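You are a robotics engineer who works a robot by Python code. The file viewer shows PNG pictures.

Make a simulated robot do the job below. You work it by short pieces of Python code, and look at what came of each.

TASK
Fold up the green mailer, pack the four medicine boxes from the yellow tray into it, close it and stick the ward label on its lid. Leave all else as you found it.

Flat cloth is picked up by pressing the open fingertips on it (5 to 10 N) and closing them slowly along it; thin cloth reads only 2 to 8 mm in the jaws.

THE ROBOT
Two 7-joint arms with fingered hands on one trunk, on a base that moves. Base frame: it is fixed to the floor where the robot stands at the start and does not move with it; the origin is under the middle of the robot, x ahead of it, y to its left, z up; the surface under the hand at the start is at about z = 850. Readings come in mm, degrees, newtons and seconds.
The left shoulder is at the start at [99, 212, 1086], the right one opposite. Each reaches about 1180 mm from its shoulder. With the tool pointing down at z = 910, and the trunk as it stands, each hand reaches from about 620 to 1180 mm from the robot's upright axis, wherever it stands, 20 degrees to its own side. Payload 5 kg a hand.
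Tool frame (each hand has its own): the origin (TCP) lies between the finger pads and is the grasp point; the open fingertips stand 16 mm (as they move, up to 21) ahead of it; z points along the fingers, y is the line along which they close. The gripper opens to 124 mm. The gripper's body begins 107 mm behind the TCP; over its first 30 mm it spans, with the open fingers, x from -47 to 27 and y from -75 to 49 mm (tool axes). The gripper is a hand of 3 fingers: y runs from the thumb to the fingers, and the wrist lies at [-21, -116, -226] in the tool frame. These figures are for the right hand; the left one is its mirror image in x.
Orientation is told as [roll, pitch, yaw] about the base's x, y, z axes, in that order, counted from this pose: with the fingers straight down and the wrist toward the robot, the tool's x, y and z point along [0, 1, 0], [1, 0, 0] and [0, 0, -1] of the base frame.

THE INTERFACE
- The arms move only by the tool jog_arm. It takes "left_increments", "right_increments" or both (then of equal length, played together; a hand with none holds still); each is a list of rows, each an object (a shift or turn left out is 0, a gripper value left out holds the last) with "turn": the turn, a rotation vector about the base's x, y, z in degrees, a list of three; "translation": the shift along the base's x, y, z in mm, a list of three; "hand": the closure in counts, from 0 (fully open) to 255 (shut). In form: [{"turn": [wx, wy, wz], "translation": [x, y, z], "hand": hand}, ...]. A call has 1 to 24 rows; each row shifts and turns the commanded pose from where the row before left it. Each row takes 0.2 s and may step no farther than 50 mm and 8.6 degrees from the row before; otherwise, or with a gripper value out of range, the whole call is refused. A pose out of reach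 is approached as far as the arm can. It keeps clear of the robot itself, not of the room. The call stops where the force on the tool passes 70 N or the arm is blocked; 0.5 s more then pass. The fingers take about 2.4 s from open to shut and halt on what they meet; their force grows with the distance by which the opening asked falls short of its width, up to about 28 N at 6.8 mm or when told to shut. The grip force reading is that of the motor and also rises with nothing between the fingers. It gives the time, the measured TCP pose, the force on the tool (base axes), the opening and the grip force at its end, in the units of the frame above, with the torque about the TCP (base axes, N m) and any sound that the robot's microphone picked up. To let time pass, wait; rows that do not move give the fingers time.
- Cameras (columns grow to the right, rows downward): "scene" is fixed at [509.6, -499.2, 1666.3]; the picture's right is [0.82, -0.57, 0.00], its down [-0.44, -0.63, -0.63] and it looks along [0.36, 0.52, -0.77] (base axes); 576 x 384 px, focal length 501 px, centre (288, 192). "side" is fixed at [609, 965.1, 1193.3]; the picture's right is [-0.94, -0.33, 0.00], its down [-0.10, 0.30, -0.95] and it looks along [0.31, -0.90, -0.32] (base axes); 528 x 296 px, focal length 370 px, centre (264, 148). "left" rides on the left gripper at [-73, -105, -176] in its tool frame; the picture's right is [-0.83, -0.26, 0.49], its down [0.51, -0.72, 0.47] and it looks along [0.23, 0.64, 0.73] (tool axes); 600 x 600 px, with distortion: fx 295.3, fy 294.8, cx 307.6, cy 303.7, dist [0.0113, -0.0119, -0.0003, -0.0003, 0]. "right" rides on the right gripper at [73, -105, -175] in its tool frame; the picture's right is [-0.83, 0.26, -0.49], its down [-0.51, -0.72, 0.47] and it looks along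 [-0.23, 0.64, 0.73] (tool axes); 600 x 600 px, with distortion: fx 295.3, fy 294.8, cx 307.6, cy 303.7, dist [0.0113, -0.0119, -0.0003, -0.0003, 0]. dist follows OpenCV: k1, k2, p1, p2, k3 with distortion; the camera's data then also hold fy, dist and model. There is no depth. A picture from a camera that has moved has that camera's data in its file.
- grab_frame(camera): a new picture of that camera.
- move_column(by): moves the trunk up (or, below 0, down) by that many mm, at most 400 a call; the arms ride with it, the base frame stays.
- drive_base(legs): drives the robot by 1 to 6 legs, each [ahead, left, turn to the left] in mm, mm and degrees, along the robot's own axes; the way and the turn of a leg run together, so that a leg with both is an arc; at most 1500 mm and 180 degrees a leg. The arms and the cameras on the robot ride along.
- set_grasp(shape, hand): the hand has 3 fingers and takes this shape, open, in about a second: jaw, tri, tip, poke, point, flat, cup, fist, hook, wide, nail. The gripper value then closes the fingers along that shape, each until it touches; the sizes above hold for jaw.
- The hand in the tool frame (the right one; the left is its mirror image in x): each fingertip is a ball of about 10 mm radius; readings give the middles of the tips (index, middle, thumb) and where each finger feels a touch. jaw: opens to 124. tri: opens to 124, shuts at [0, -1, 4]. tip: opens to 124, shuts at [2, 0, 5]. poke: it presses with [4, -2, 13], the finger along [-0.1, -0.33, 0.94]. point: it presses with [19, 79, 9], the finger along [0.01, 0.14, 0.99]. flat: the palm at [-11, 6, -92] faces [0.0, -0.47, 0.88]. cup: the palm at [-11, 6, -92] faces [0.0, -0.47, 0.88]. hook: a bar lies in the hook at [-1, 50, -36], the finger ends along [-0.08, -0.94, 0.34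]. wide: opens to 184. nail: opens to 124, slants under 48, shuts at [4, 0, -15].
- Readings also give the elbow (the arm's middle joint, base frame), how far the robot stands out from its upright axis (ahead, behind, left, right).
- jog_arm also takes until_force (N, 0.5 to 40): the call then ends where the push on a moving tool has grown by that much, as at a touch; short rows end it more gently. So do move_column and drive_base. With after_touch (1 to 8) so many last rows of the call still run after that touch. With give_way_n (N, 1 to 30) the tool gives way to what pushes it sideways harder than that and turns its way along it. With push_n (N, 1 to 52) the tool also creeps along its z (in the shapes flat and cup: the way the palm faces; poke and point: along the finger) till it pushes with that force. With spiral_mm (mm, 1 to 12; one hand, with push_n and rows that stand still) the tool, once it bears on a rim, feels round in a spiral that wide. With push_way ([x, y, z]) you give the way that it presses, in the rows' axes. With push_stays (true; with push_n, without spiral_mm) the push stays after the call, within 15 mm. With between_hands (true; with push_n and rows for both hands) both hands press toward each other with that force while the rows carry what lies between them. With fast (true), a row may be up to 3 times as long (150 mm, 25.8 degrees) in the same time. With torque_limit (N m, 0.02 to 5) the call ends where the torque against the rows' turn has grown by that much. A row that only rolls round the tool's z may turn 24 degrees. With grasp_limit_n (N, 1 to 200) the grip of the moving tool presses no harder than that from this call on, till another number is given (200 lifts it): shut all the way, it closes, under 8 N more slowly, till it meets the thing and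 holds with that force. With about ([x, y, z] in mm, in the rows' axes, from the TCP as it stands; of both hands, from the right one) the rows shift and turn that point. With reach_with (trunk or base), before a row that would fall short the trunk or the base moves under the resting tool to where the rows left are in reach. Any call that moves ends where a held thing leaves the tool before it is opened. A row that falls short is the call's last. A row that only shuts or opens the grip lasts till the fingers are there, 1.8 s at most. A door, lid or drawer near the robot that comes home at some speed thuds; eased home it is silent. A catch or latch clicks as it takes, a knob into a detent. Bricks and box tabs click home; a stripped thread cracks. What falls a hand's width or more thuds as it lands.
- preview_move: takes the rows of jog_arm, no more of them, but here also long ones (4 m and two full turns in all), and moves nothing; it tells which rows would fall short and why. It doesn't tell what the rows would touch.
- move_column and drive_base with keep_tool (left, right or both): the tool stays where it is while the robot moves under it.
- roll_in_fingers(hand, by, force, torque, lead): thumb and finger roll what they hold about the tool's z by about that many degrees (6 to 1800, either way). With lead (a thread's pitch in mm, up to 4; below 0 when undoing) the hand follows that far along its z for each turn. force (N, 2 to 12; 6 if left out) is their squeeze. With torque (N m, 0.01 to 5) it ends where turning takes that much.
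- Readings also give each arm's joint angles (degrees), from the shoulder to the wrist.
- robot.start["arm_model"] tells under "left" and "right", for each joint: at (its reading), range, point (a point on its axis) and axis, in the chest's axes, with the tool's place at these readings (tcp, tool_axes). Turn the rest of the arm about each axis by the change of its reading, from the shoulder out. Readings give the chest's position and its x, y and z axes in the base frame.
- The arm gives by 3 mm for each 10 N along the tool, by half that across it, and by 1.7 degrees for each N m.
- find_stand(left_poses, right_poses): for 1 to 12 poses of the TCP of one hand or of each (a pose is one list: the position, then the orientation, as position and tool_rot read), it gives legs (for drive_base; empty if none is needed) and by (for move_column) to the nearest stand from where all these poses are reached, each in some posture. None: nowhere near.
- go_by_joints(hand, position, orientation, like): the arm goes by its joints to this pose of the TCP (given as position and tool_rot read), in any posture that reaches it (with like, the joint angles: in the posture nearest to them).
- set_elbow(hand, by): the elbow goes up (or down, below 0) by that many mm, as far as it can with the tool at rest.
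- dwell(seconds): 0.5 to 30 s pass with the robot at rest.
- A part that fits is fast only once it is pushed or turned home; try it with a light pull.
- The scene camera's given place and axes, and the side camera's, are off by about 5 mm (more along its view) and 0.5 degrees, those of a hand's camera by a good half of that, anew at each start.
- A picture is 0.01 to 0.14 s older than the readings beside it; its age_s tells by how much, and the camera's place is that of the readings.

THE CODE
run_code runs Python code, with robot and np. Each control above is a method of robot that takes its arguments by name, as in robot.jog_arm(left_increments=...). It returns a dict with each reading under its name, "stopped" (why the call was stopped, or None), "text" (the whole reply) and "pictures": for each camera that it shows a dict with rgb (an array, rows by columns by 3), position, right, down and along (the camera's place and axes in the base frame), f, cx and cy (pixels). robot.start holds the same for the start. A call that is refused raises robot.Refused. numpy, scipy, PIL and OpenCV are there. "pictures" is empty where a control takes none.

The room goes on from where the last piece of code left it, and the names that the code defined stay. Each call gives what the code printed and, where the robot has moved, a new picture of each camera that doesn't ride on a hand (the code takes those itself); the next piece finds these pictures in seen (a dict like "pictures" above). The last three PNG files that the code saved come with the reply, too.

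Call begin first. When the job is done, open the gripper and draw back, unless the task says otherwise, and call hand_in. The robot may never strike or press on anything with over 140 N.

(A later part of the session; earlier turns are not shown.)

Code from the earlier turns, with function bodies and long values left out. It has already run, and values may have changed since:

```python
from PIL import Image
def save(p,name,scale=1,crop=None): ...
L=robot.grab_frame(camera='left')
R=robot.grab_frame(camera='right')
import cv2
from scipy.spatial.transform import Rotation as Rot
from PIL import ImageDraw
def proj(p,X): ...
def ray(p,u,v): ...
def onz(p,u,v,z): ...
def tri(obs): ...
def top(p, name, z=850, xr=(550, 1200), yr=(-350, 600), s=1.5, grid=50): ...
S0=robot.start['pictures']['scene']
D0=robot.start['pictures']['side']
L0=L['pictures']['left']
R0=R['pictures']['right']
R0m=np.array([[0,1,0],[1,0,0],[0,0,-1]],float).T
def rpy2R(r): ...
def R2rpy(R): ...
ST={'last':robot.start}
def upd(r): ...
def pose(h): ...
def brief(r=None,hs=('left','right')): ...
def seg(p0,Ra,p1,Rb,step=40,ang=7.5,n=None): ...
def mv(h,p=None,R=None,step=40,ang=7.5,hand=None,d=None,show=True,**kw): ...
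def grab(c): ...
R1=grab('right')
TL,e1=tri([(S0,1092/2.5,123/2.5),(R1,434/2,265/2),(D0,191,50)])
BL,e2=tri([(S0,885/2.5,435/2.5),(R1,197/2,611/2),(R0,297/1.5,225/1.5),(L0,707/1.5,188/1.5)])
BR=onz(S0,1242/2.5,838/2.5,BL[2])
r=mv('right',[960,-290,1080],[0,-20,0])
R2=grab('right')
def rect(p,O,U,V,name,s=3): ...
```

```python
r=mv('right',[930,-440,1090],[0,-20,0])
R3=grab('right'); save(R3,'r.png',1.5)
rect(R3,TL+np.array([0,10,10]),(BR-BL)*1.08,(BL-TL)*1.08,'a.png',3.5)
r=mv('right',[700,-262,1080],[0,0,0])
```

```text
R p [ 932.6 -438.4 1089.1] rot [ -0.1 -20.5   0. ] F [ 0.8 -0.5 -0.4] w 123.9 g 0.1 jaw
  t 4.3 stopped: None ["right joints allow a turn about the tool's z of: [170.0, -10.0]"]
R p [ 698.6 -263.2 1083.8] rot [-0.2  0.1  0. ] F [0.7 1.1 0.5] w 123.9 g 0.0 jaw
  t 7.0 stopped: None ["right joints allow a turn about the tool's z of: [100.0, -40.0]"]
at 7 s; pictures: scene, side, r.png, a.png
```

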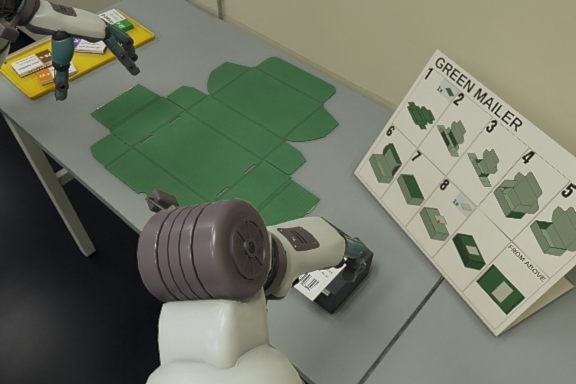

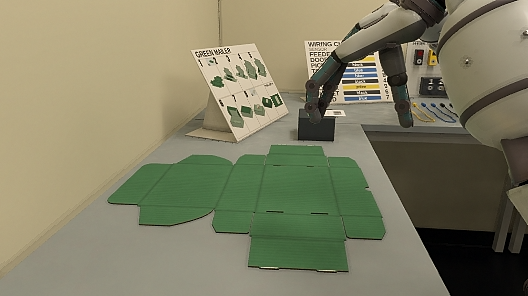

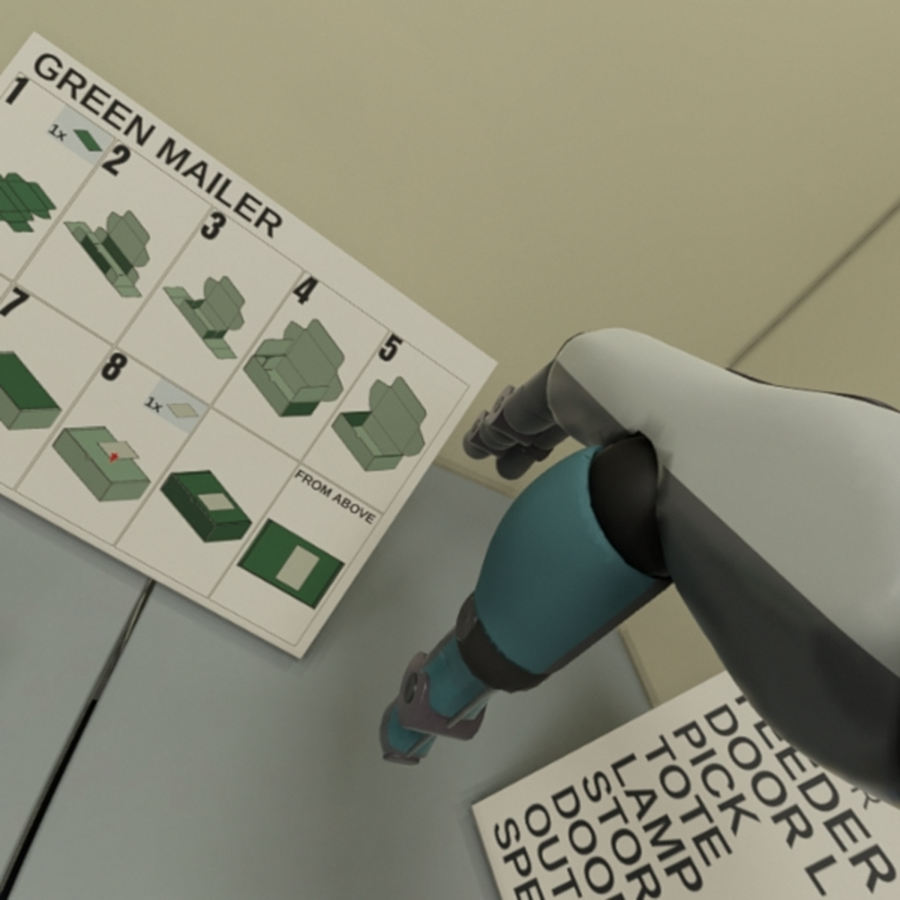

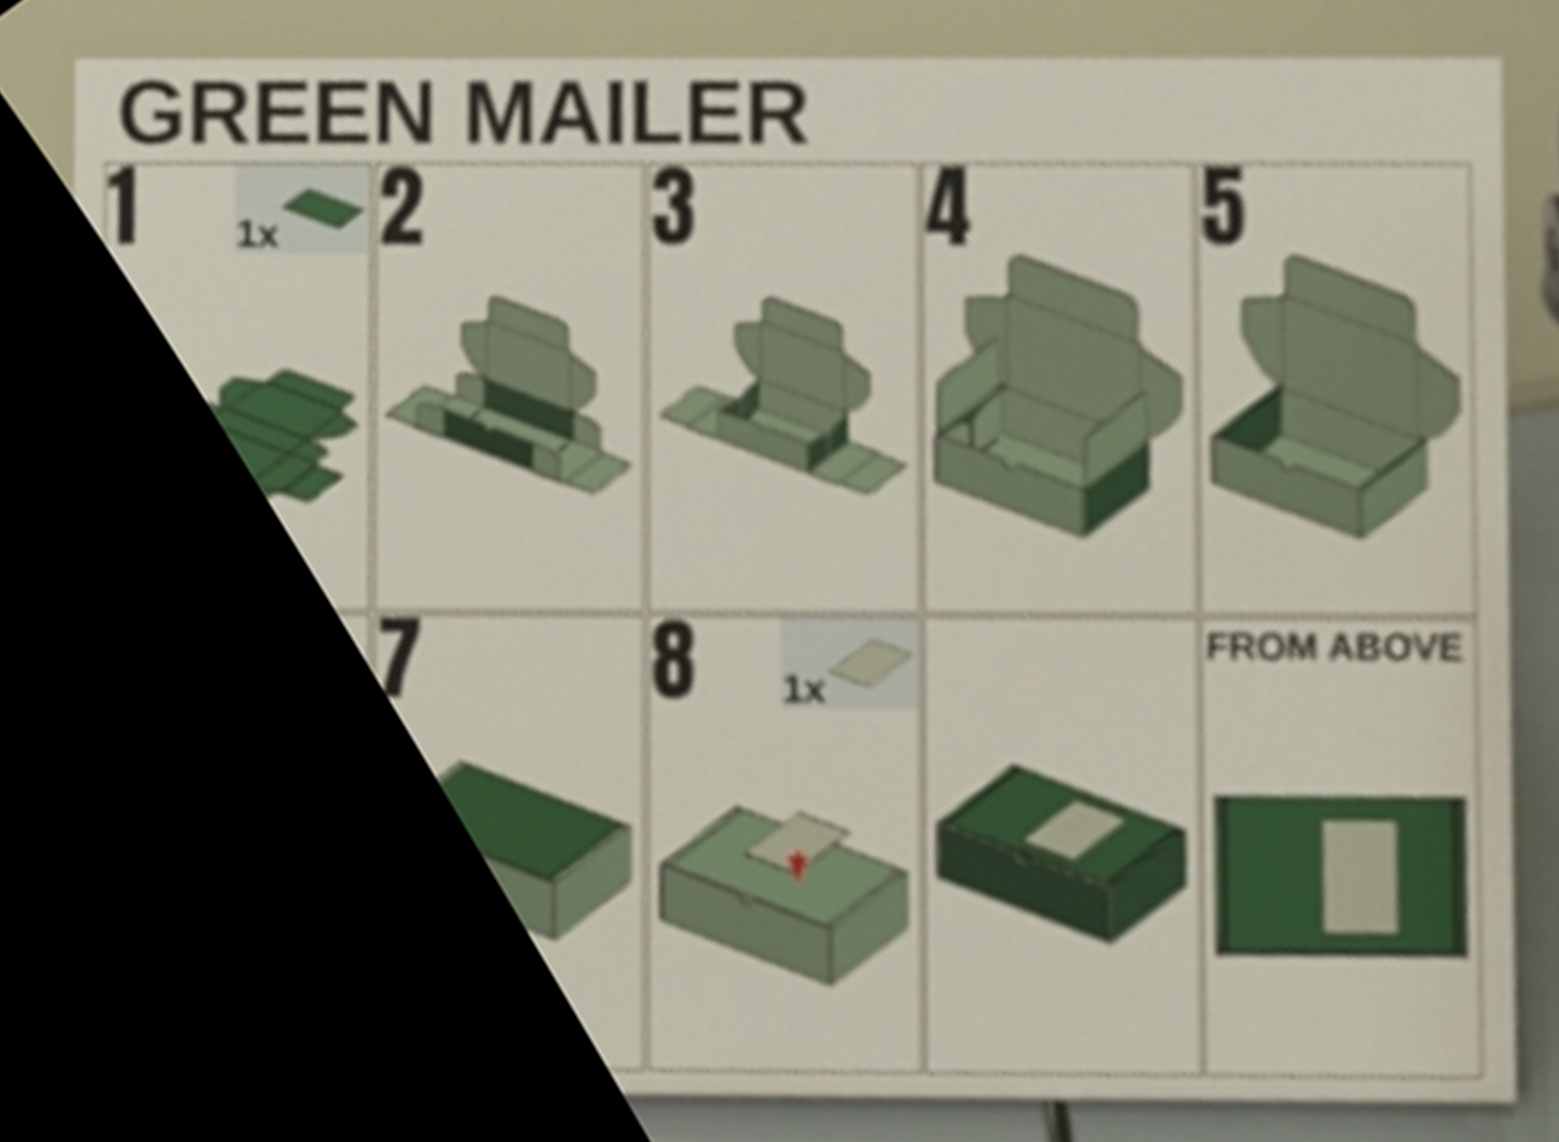

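```python
r=mv('left',[700,430,1060],[0,0,0])
r=mv('right',[720,20,1060],[0,0,0])
L1=grab('left');R4=grab('right')
save(L1,'l.png',2); save(R4,'r.png',2)
top(R4,'a.png',z=855,yr=(-100,600))
```

```text
L p [ 697.7  427.6 1058.6] rot [-0.1  0.1  0. ] F [0.  0.6 0.1] w 123.6 g 0.1 jaw
  t 8.1 stopped: None ["left joints allow a turn about the tool's z of: [160.0, -90.0]"]
R p [ 720.5   19.  1059.1] rot [-0.2  0.1  0. ] F [-0.1 -0.1  0.1] w 123.9 g 0.0 jaw
  t 10.9 stopped: None ["right joints allow a turn about the tool's z of: [290.0, -60.0]"]
at 11 s; pictures: scene, side, l.png, r.png, a.png
```

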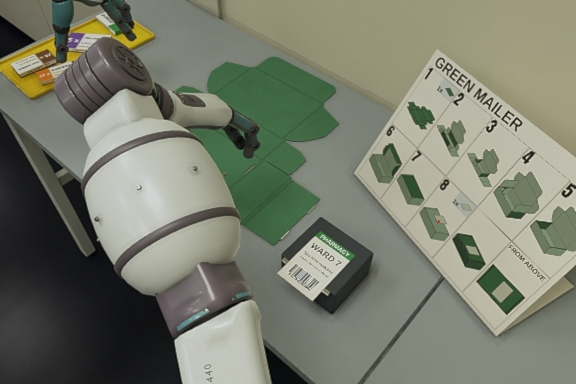

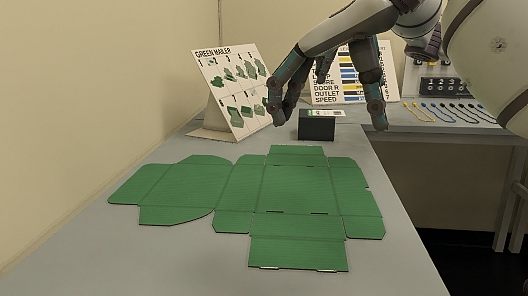

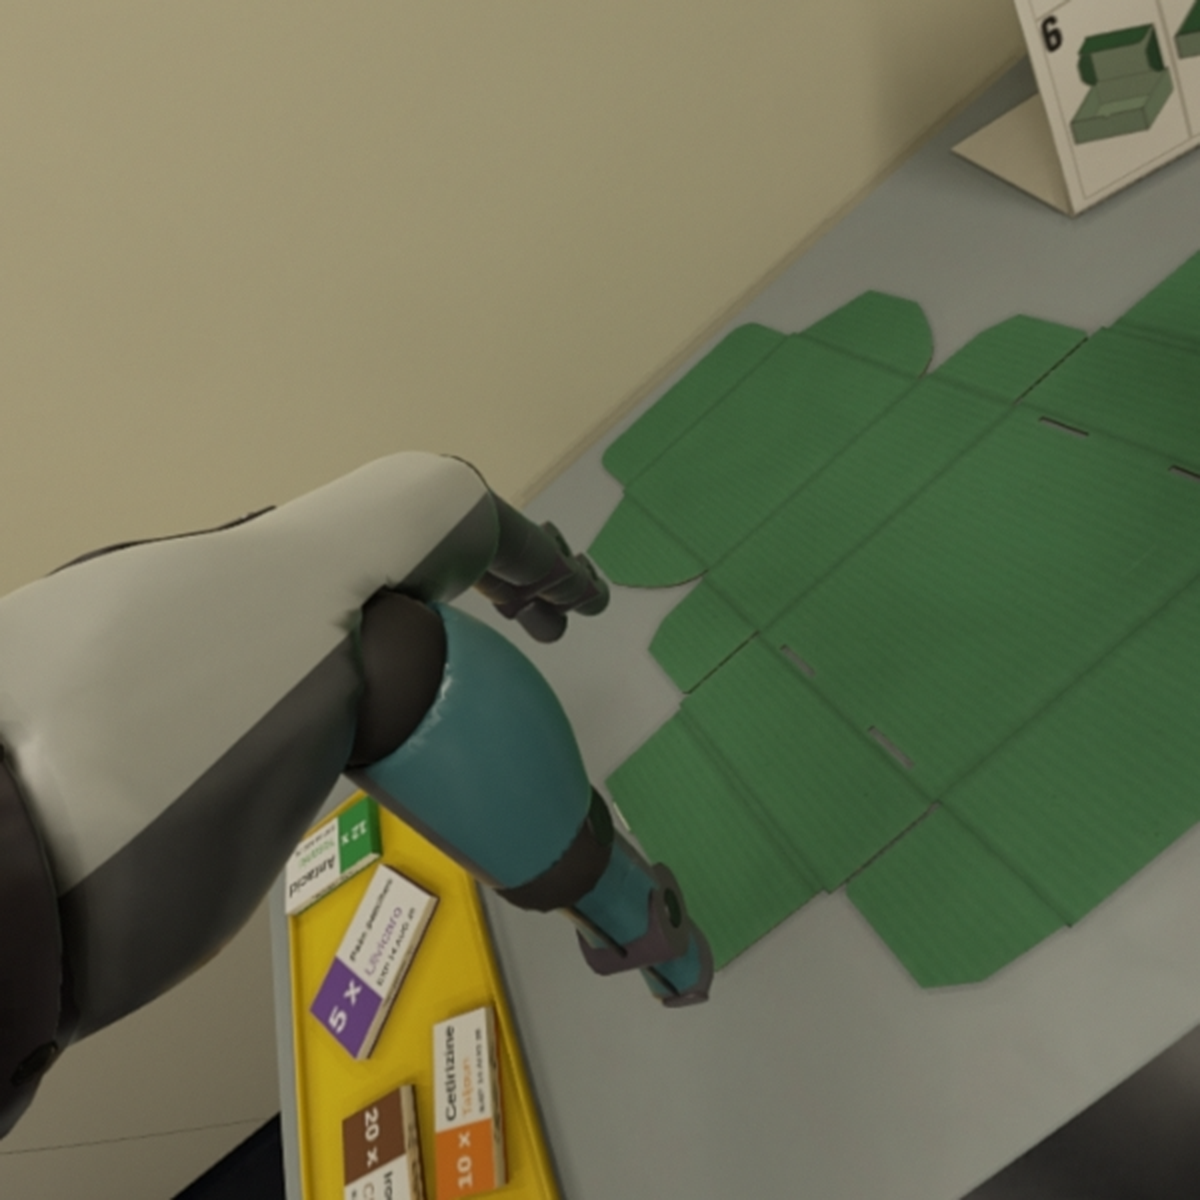

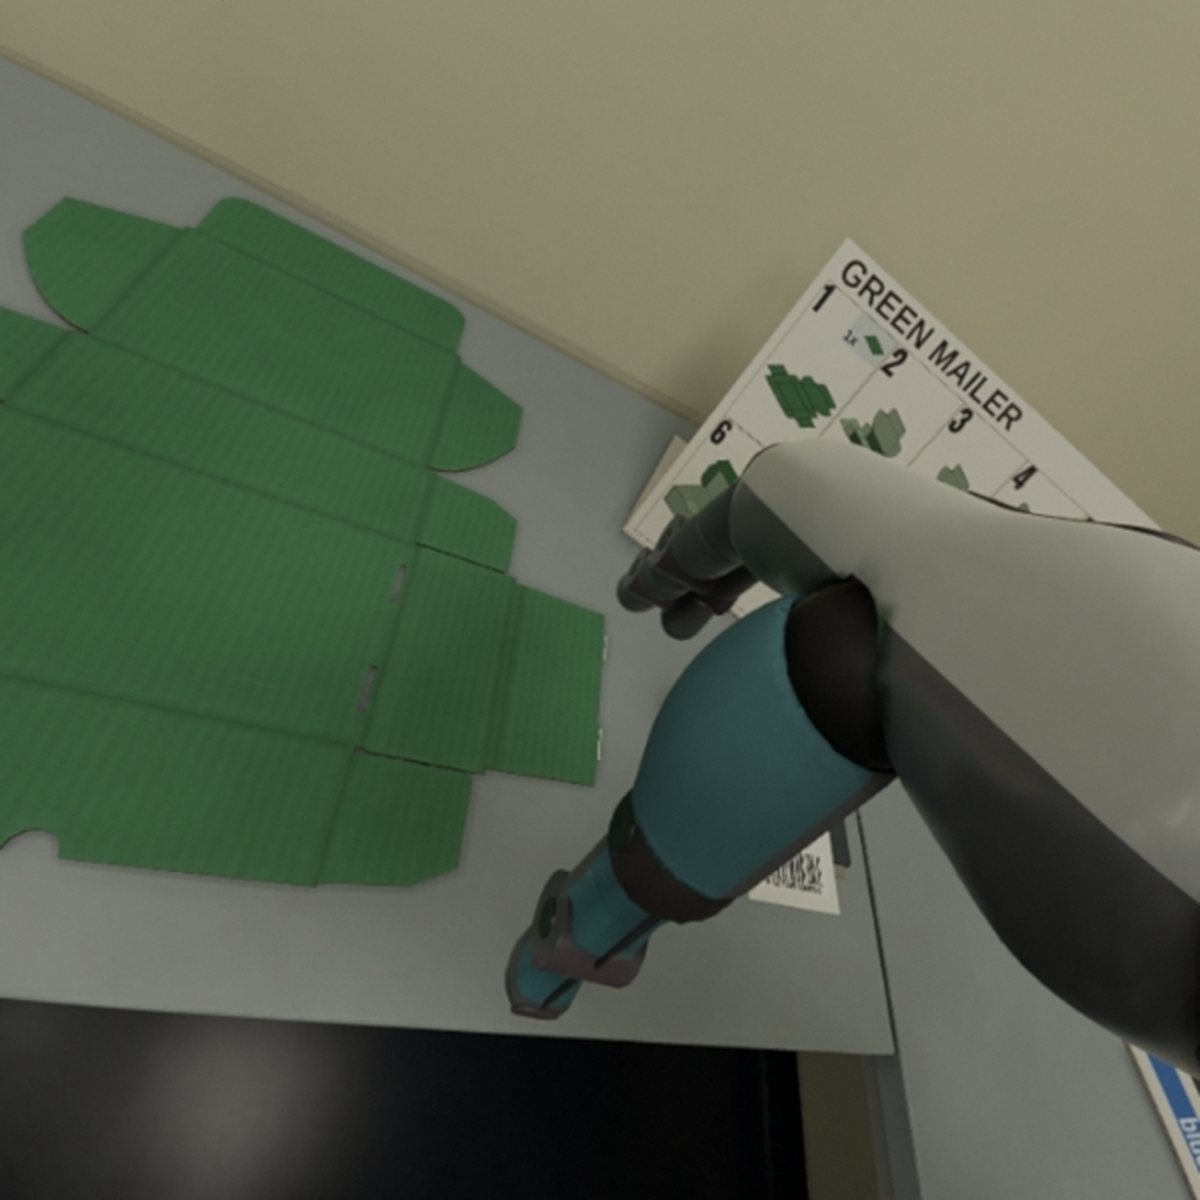

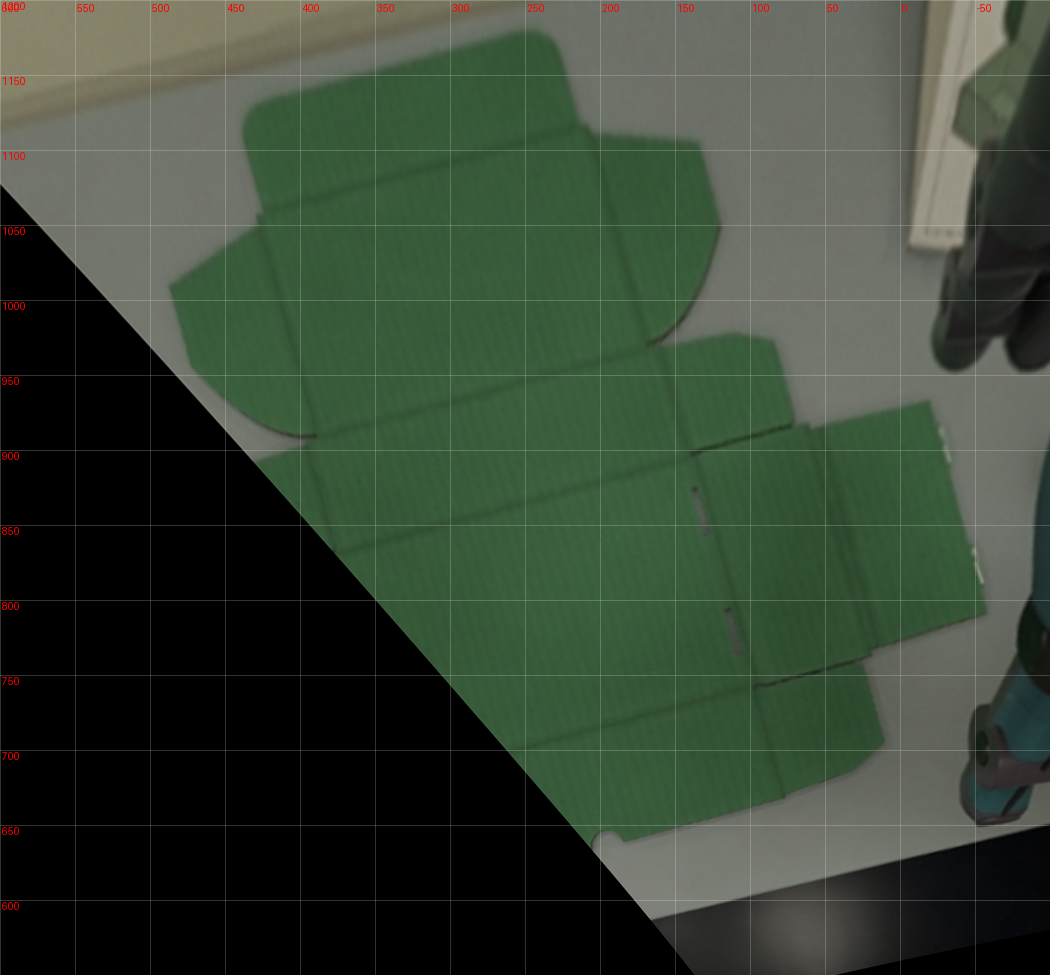

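```python
r=mv('right',[680,-200,1080],[0,0,0])
r=upd(robot.drive_base(legs=[[40,40,14.5]])); brief(r); print(r['robot x, y, heading'])
r=mv('left',[720,640,1040],[0,0,0])
ims=[]
for sh,hd in [('jaw',0),('nail',0),('nail',180),('nail',255),('poke',0),('point',0)]:
    if ST['last']['left_shape']!=sh: upd(robot.set_grasp(shape=sh,hand='left'))
    if hd: upd(robot.jog_arm(left_increments=[{'hand':hd}]))
    print(sh,hd,ST['last']['left_fingertips'],ST['last']['left_width'])
    ims.append(np.array(grab('side')['rgb'])[:, 130:528])
save(np.vstack([np.hstack(ims[:3]),np.hstack(ims[3:])]),'a.png',1.6)
```

```text
R p [ 677.9 -199.6 1078.5] rot [ 0.  -0.1  0.2] F [0.  0.  0.5] w 123.9 g 0.0 jaw
  t 12.5 stopped: None ["right joints allow a turn about the tool's z of: [300.0, -40.0]"]
L p [ 602.3  634.9 1059.6] rot [ 0.1  0.1 14.8] F [-0.1  0.  -0.3] w 123.6 g 0.0 jaw
R p [ 743.1   24.1 1079.5] rot [ 0.   0.1 14.8] F [-0.3  0.7  0.1] w 123.9 g 0.1 jaw
  t 14.4 stopped: None []
[34.0, 45.2, 14.6]
L p [ 721.6  642.3 1040.4] rot [-0.1 -0.1 -0.1] F [-0.9 -0.4  0.5] w 123.7 g 0.0 jaw
  t 15.5 stopped: None ["left joints allow a turn about the tool's z of: [110.0, -170.0]"]
jaw 0 [[-9.5, 70.8, 4.5], [15.6, 71.6, 5.1], [0.2, -72.1, 2.3]] 123.7
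nail 0 [[-0.6, 70.7, 3.3], [13.5, -4.3, -55.5], [0.2, -72.1, 2.3]] 116.3
nail 180 [[-3.8, 28.5, -14.4], [12.7, -3.9, -56.7], [-2.4, -29.0, -15.7]] 36.4
nail 255 [[-6.9, 7.2, -13.7], [12.7, -3.9, -56.7], [-2.7, -10.0, -16.4]] 0.0
poke 0 [[-3.5, 10.1, 6.3], [13.4, -4.7, -53.4], [-15.0, 0.4, -44.6]] 0.0
point 0 [[-17.5, 73.6, 2.7], [14.5, -9.0, -65.9], [-24.9, 39.8, -33.1]] 0.0
at 25 s; pictures: scene, side, a.png
```

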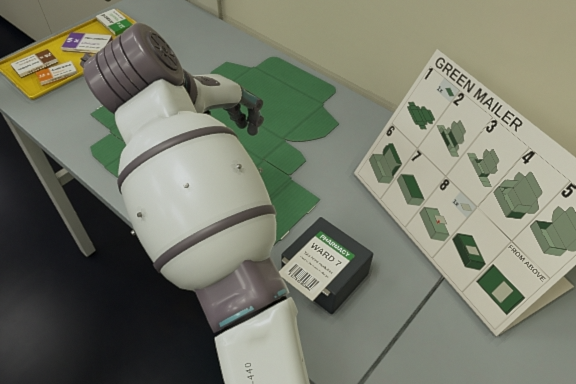

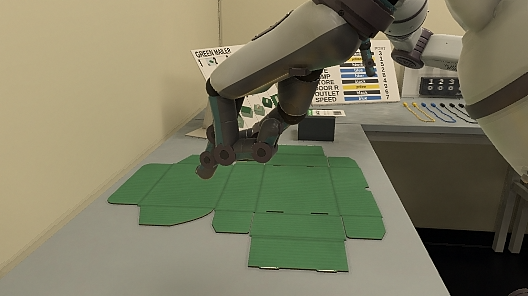

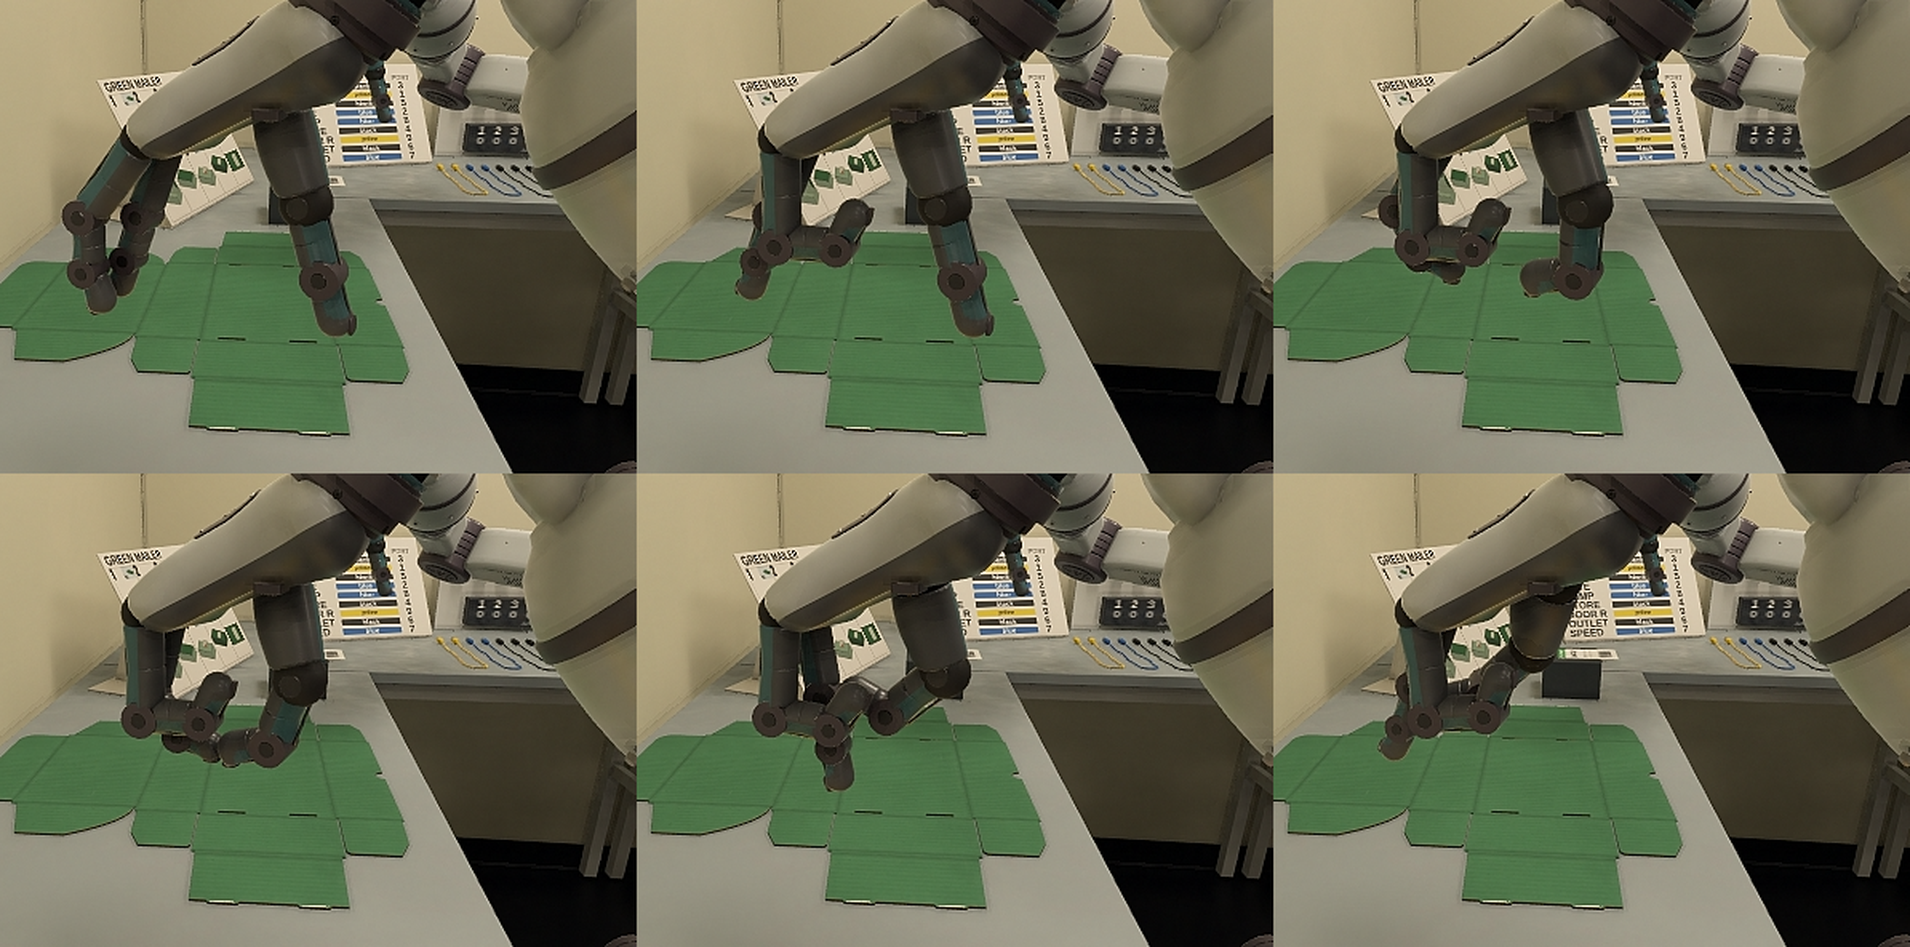

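```python
upd(robot.set_grasp(shape='nail',hand='left'))
r=mv('left',[700,760,1130],[0,0,0])
ims=[];NT={}
for hd in [120,140,160,180,220,255]:
    upd(robot.jog_arm(left_increments=[{'hand':hd}]))
    print(hd,ST['last']['left_fingertips'],ST['last']['left_width'])
    p=grab('side'); NT[hd]=(p,pose('left'))
    u=proj(p,pose('left')[0])[0].astype(int)
    ims.append(np.array(p['rgb'])[u[1]-110:u[1]+30, u[0]-120:u[0]+120])
print(u)
save(np.vstack([np.hstack(ims[:2]),np.hstack(ims[2:4]),np.hstack(ims[4:])]),'a.png',3.5)
save(grab('left'),'l.png',2)
```

```text
L p [ 698.7  759.9 1130.4] rot [-0.3 -0.2 -0.2] F [ 0.3  0.2 -0.5] w 115.6 g 0.1 nail
  t 28.1 stopped: None ["left joints allow a turn about the tool's z of: [70.0, -140.0]"]
120 [[-0.6, 37.7, -1.2], [12.6, -3.8, -58.7], [-0.3, -42.3, 1.2]] 67.9
140 [[-2.3, 37.2, -7.6], [12.9, -4.1, -56.0], [-1.4, -38.9, -8.8]] 56.1
160 [[-3.4, 32.3, -15.1], [12.6, -3.6, -57.3], [-2.9, -34.1, -16.0]] 47.3
180 [[-4.3, 28.1, -15.1], [12.6, -3.6, -57.3], [-2.9, -27.2, -17.4]] 36.8
220 [[-6.4, 18.1, -15.2], [12.6, -3.6, -57.3], [-3.0, -18.4, -16.8]] 15.9
255 [[-5.9, 6.0, -14.3], [12.7, -4.6, -59.2], [-3.8, -9.5, -16.7]] 0.0
[236 129]
at 37 s; pictures: scene, side, a.png, l.png
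```

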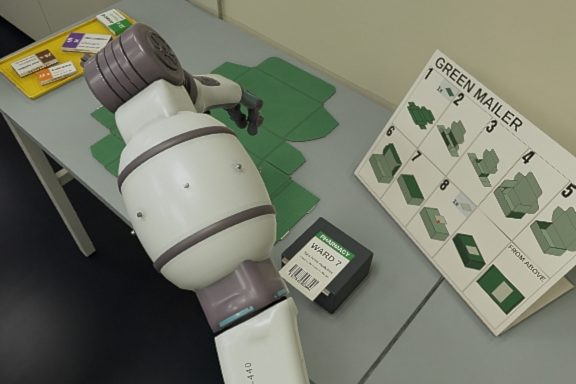

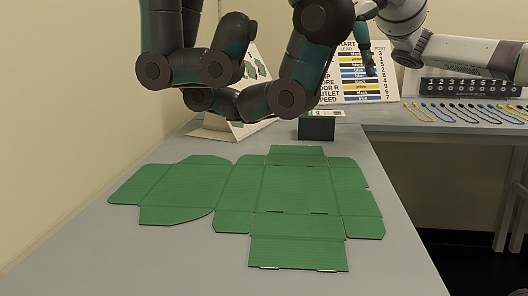

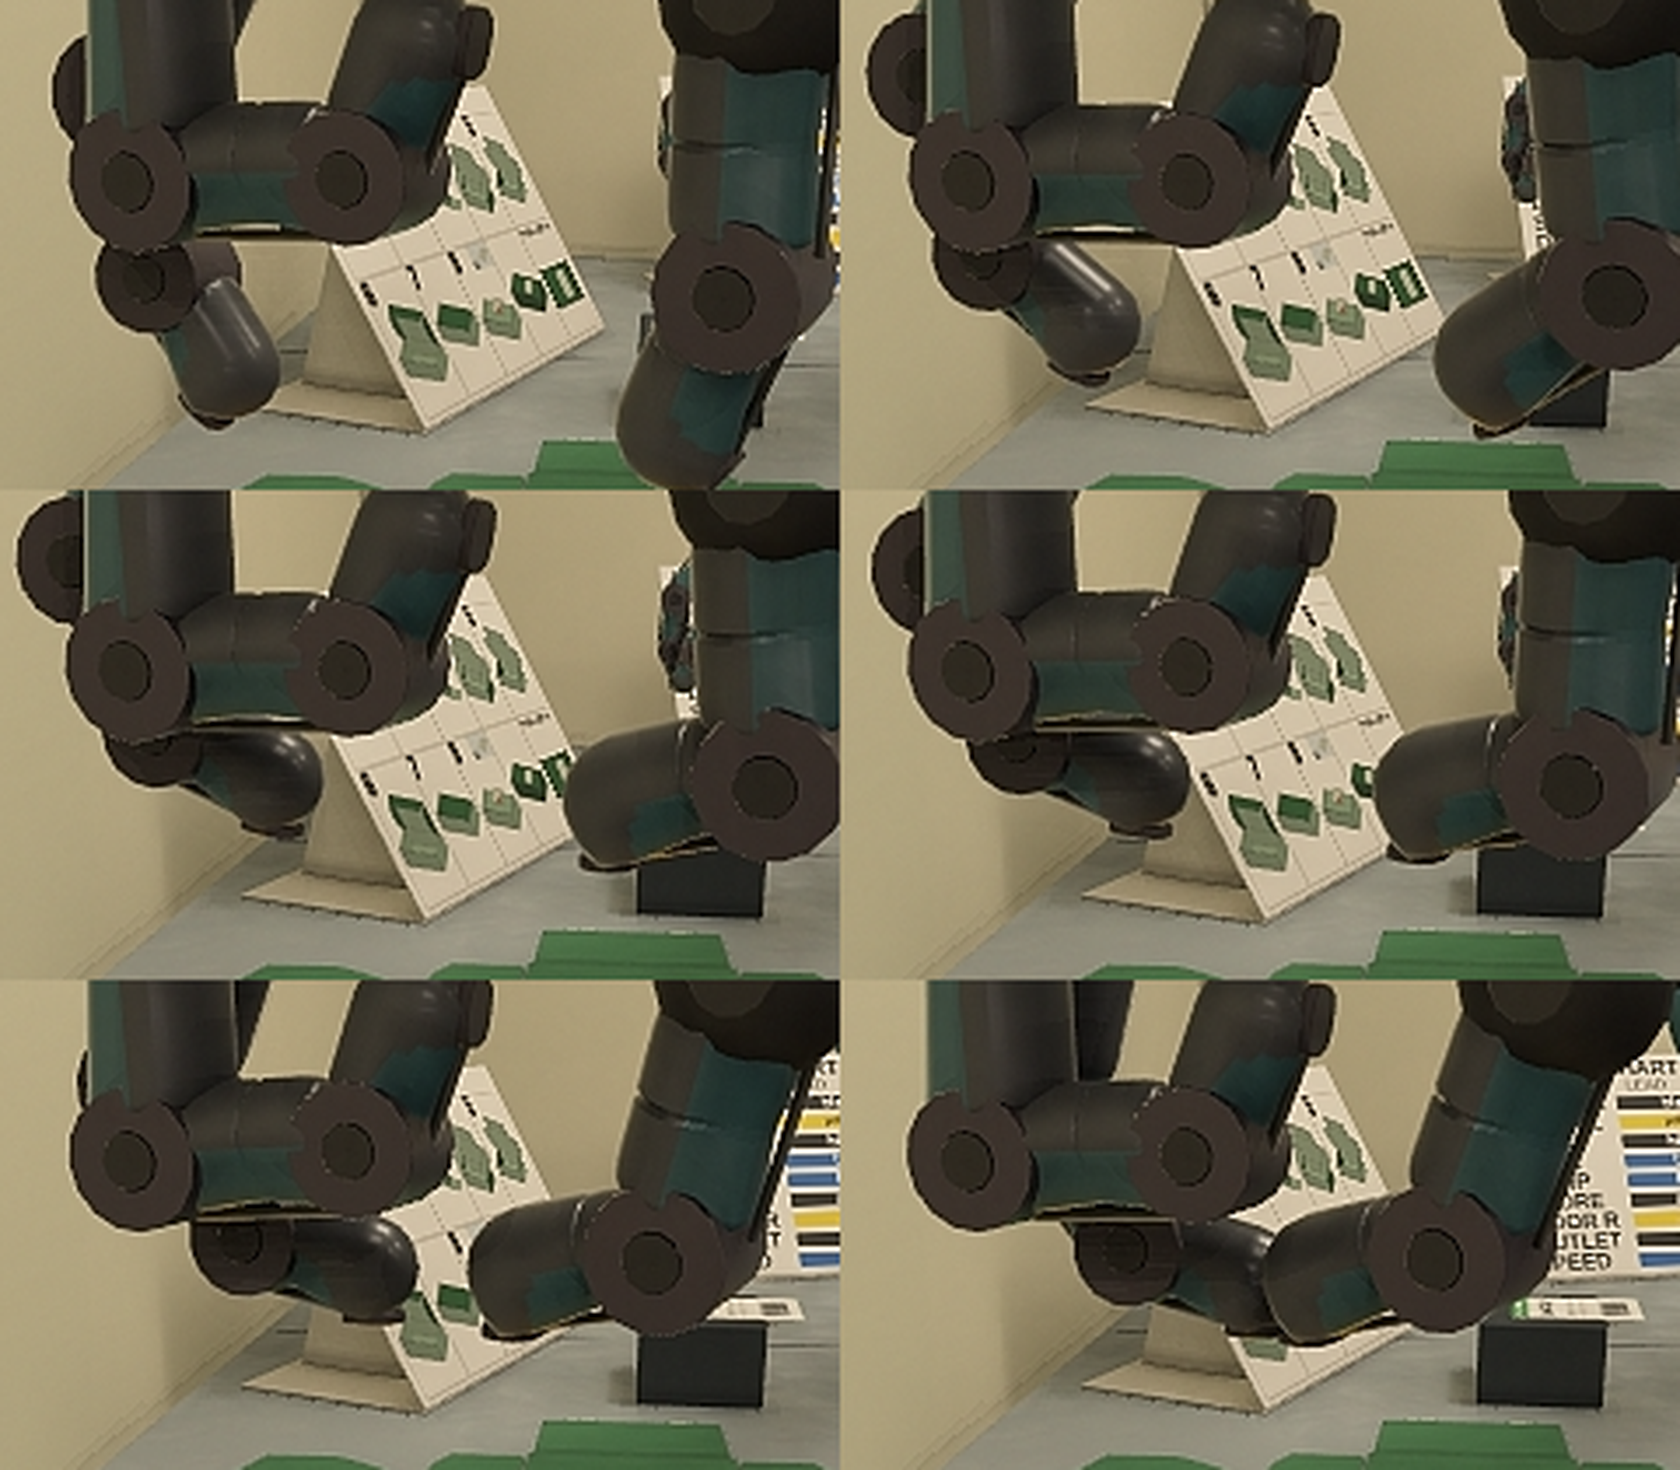

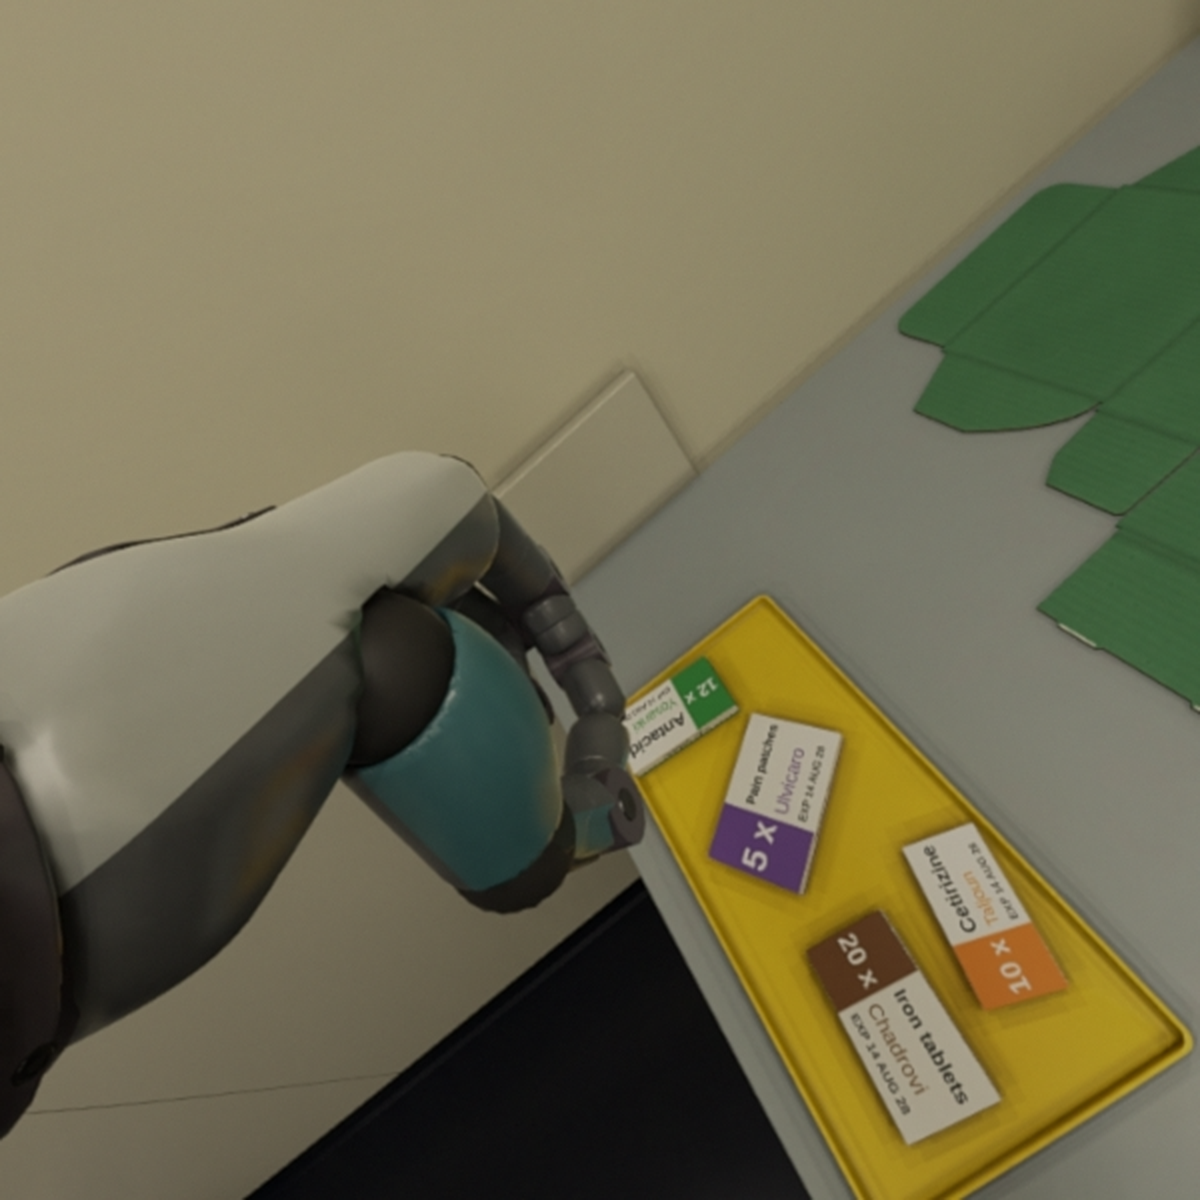

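```python
Ltray=grab('left')
r=mv('left',[760,590,1000],[0,0,14.5])
upd(robot.set_grasp(shape='poke',hand='left'))
def tips(h,r=None):
    r=r or ST['last']; p=np.array(r[h+'_position']); R=rpy2R(r[h+'_tool_rot'])
    return p+np.array(r[h+'_fingertips'])@R.T
def touch(h,d,f=2,step=2,show=True,**kw):
    d=np.array(d,float); n=int(np.ceil(np.linalg.norm(d)/step)); n=min(n,24)
    r=upd(robot.jog_arm(**{h+'_increments':[{'translation':list(d/n)}]*n},until_force=f,**kw))
    if show: brief(r,(h,)); print('  tips',np.round(tips(h),1).tolist())
    return r
r=mv('left',[800,570,885],[0,0,14.5])
r=touch('left',[0,0,-30],2,1.5)
r=upd(robot.dwell(seconds=0.5)); brief(r,('left',)); print(tips('left'))
r=mv('left',d=[0,0,20])
r=mv('left',[790,300,885],[0,0,14.5])
r=touch('left',[0,0,-30],2,1.5)
r=upd(robot.dwell(seconds=0.5)); brief(r,('left',)); print(tips('left'))
save(grab('left'),'l.png',1.5)
```

```text
L p [759.2 589.  998.9] rot [ 0.3  0.1 14.5] F [-0.7 -0.1  0.8] w 0.0 g 27.9 nail
  t 38.4 stopped: None ["left joints allow a turn about the tool's z of: [160.0, -160.0]"]
L p [799.8 570.4 883.7] rot [-0.2  0.3 14.6] F [ 0.2  0.8 -0.3] w 0.0 g 0.1 poke
  t 41.9 stopped: None ["left joints allow a turn about the tool's z of: [180.0, -160.0]"]
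L p [800.1 571.8 864.7] rot [-0.2  0.  14.5] F [ 0.2 -0.3 -0.1] w 0.0 g 0.1 poke
  t 45.4 stopped: stopped in row 15 (left hand): the force on the tool changed by as much as was asked; the commanded pose now lies on the row's line, as far along as the tool got ["left joints allow a turn about the tool's z of: [180.0, -150.0]", "stopped in row 15 (left hand): the force on the tool changed by as much as was asked; the commanded pose now lies on the row's line, as far along as the tool got"]
  tips [[803.0, 567.6, 860.2], [793.0, 583.9, 921.9], [798.3, 562.7, 913.2]]
L p [800.1 571.8 864.7] rot [-0.2  0.  14.5] F [-0.7 -1.2  0.3] w 0.0 g 0.0 poke
  t 46.0 stopped: None []
[[802.95160064 567.56335805 860.21678254]
 [793.04101301 583.91814661 921.85322585]
 [798.31323803 562.73317927 913.22937506]]
L p [800.7 571.1 886.1] rot [-0.2  0.  14.5] F [ 0.2 -0.2 -0.4] w 0.0 g 0.0 poke
  t 46.6 stopped: None ["left joints allow a turn about the tool's z of: [180.0, -160.0]"]
L p [789.4 300.4 884.3] rot [-0.2  0.  14.6] F [ 0.  -0.3 -0.7] w 0.0 g 0.1 poke
  t 48.5 stopped: None ["left joints allow a turn about the tool's z of: [220.0, -130.0]"]
L p [789.3 298.8 868.3] rot [-0.2  0.  14.5] F [ 0.4  0.  -0.1] w 0.0 g 0.0 poke
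  t 51.6 stopped: stopped in row 13 (left hand): the force on the tool changed by as much as was asked; the commanded pose now lies on the row's line, as far along as the tool got ["left joints allow a turn about the tool's z of: [220.0, -130.0]", "stopped in row 13 (left hand): the force on the tool changed by as much as was asked; the commanded pose now lies on the row's line, as far along as the tool got"]
  tips [[792.2, 294.6, 863.8], [782.2, 310.9, 925.5], [787.5, 289.7, 916.8]]
L p [789.3 298.8 868.1] rot [-0.2  0.  14.5] F [ 0.1 -0.2 -0.1] w 0.0 g 0.1 poke
  t 52.1 stopped: None []
[[791.30170679 294.65451041 863.91573352]
 [782.24101301 310.91814661 925.25322585]
 [787.51323803 289.73317927 916.62937506]]
at 52 s; pictures: scene, side, l.png
```

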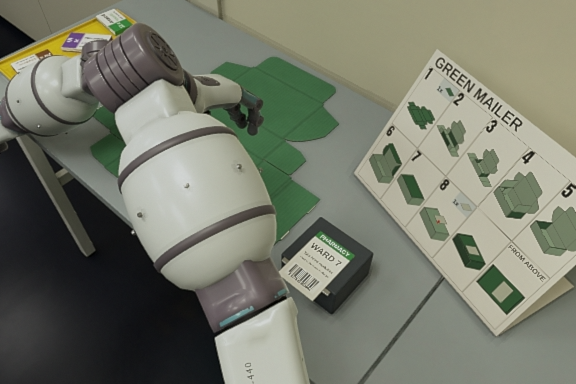

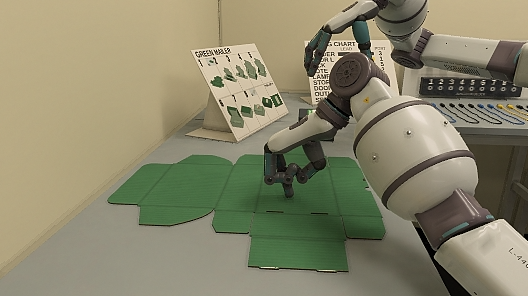

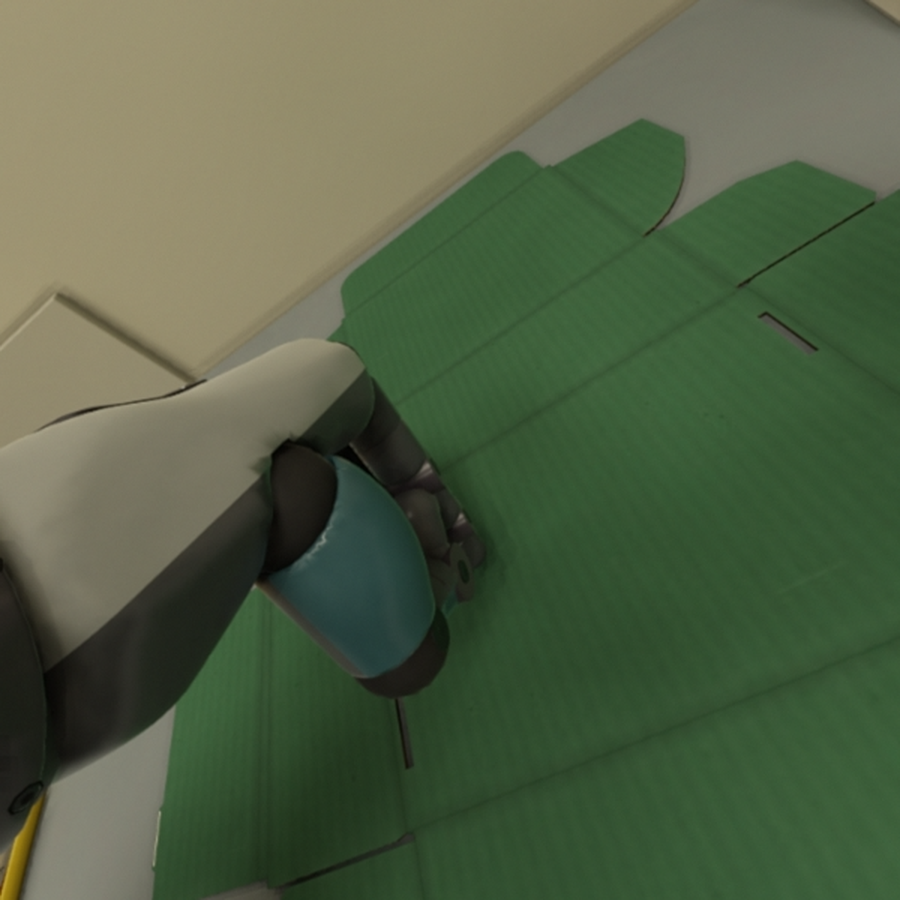

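```python
Lc=[L0,L1,Ltray,grab('left')]; Rc=[R0,R4]
r=mv('left',[720,420,1020],[0,0,14.5])
r=upd(robot.move_column(by=120)); brief(r); print(r['left_elbow'],r['right_elbow'],r['chest position'],r['chest axes'])
r=mv('left',[720,420,1020],[0,10,14.5]); Lc.append(grab('left'))
r=mv('left',[900,460,1020],[0,10,14.5]); Lc.append(grab('left'))
print(r['left_elbow'])
r=mv('left',[700,520,1020],[0,10,14.5]); Lc.append(grab('left'))
upd(robot.set_grasp(shape='poke',hand='right'))
r=mv('right',[780,60,1020],[0,10,14.5]); Rc.append(grab('right'))
r=mv('right',[950,120,1020],[0,10,14.5]); Rc.append(grab('right'))
print(r['right_elbow'])
r=mv('right',[760,160,980],[0,10,14.5]); Rc.append(grab('right'))
save(np.vstack([np.hstack([p['rgb'] for p in Lc[-3:]]),np.hstack([p['rgb'] for p in Rc[-3:]])]),'a.png')
```

```text
L p [ 720.3  423.2 1022.9] rot [ 0.1  0.1 14.5] F [-0.8 -0.4  0.1] w 0.0 g 0.0 poke
  t 53.8 stopped: None ["left joints allow a turn about the tool's z of: [210.0, -140.0]"]
L p [ 720.8  420.6 1138.6] rot [ 0.1  0.4 14.5] F [0.4 0.5 0.5] w 0.0 g 0.0 poke
R p [ 743.9   24.6 1197.1] rot [ 0.2  0.1 15. ] F [ 0.   0.2 -0.2] w 123.9 g 0.0 jaw
  t 55.8 stopped: None []
[361.8, 612.2, 1056.5] [570.6, -400.6, 1197.6] [97.4, 58.9, 1208.0] [[0.8358, 0.22, -0.503], [-0.2545, 0.9671, 0.0001], [0.4864, 0.1279, 0.8643]]
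L p [ 716.8  419.7 1020.7] rot [ 0.1  9.4 14.4] F [0.  0.9 0.3] w 0.0 g 0.1 poke
  t 57.0 stopped: None ["left joints allow a turn about the tool's z of: [200.0, -140.0]"]
L p [ 902.4  462.6 1020.3] rot [-0.1 10.5 14.3] F [0.1 1.  0.3] w 0.0 g 0.1 poke
  t 58.5 stopped: None ["left joints allow a turn about the tool's z of: [80.0, -100.0]"]
[428.3, 561.6, 1097.2]
L p [ 701.4  516.6 1021.4] rot [ 0.1  9.7 14.9] F [ 0.7 -0.4 -0.8] w 0.0 g 0.1 poke
  t 60.3 stopped: None ["left joints allow a turn about the tool's z of: [190.0, -150.0]"]
R p [ 778.8   60.3 1023.6] rot [-0.2 10.3 14.5] F [ 0.8  0.4 -0.5] w 0.2 g 0.0 poke
  t 64.1 stopped: None ["right joints allow a turn about the tool's z of: [310.0, -40.0]"]
R p [ 952.2  117.7 1016.1] rot [ 0.  10.2 14.5] F [-0.7  0.5  0.7] w 0.2 g 0.2 poke
  t 65.5 stopped: None ["right joints allow a turn about the tool's z of: [110.0, -30.0]"]
[628.3, -262.8, 1137.1]
R p [758.9 162.  982.4] rot [ 0.   9.6 14.4] F [-1.  -0.2 -0.3] w 0.2 g 0.1 poke
  t 67.0 stopped: None ["right joints allow a turn about the tool's z of: [310.0, -50.0]"]
at 67 s; pictures: scene, side, a.png
```

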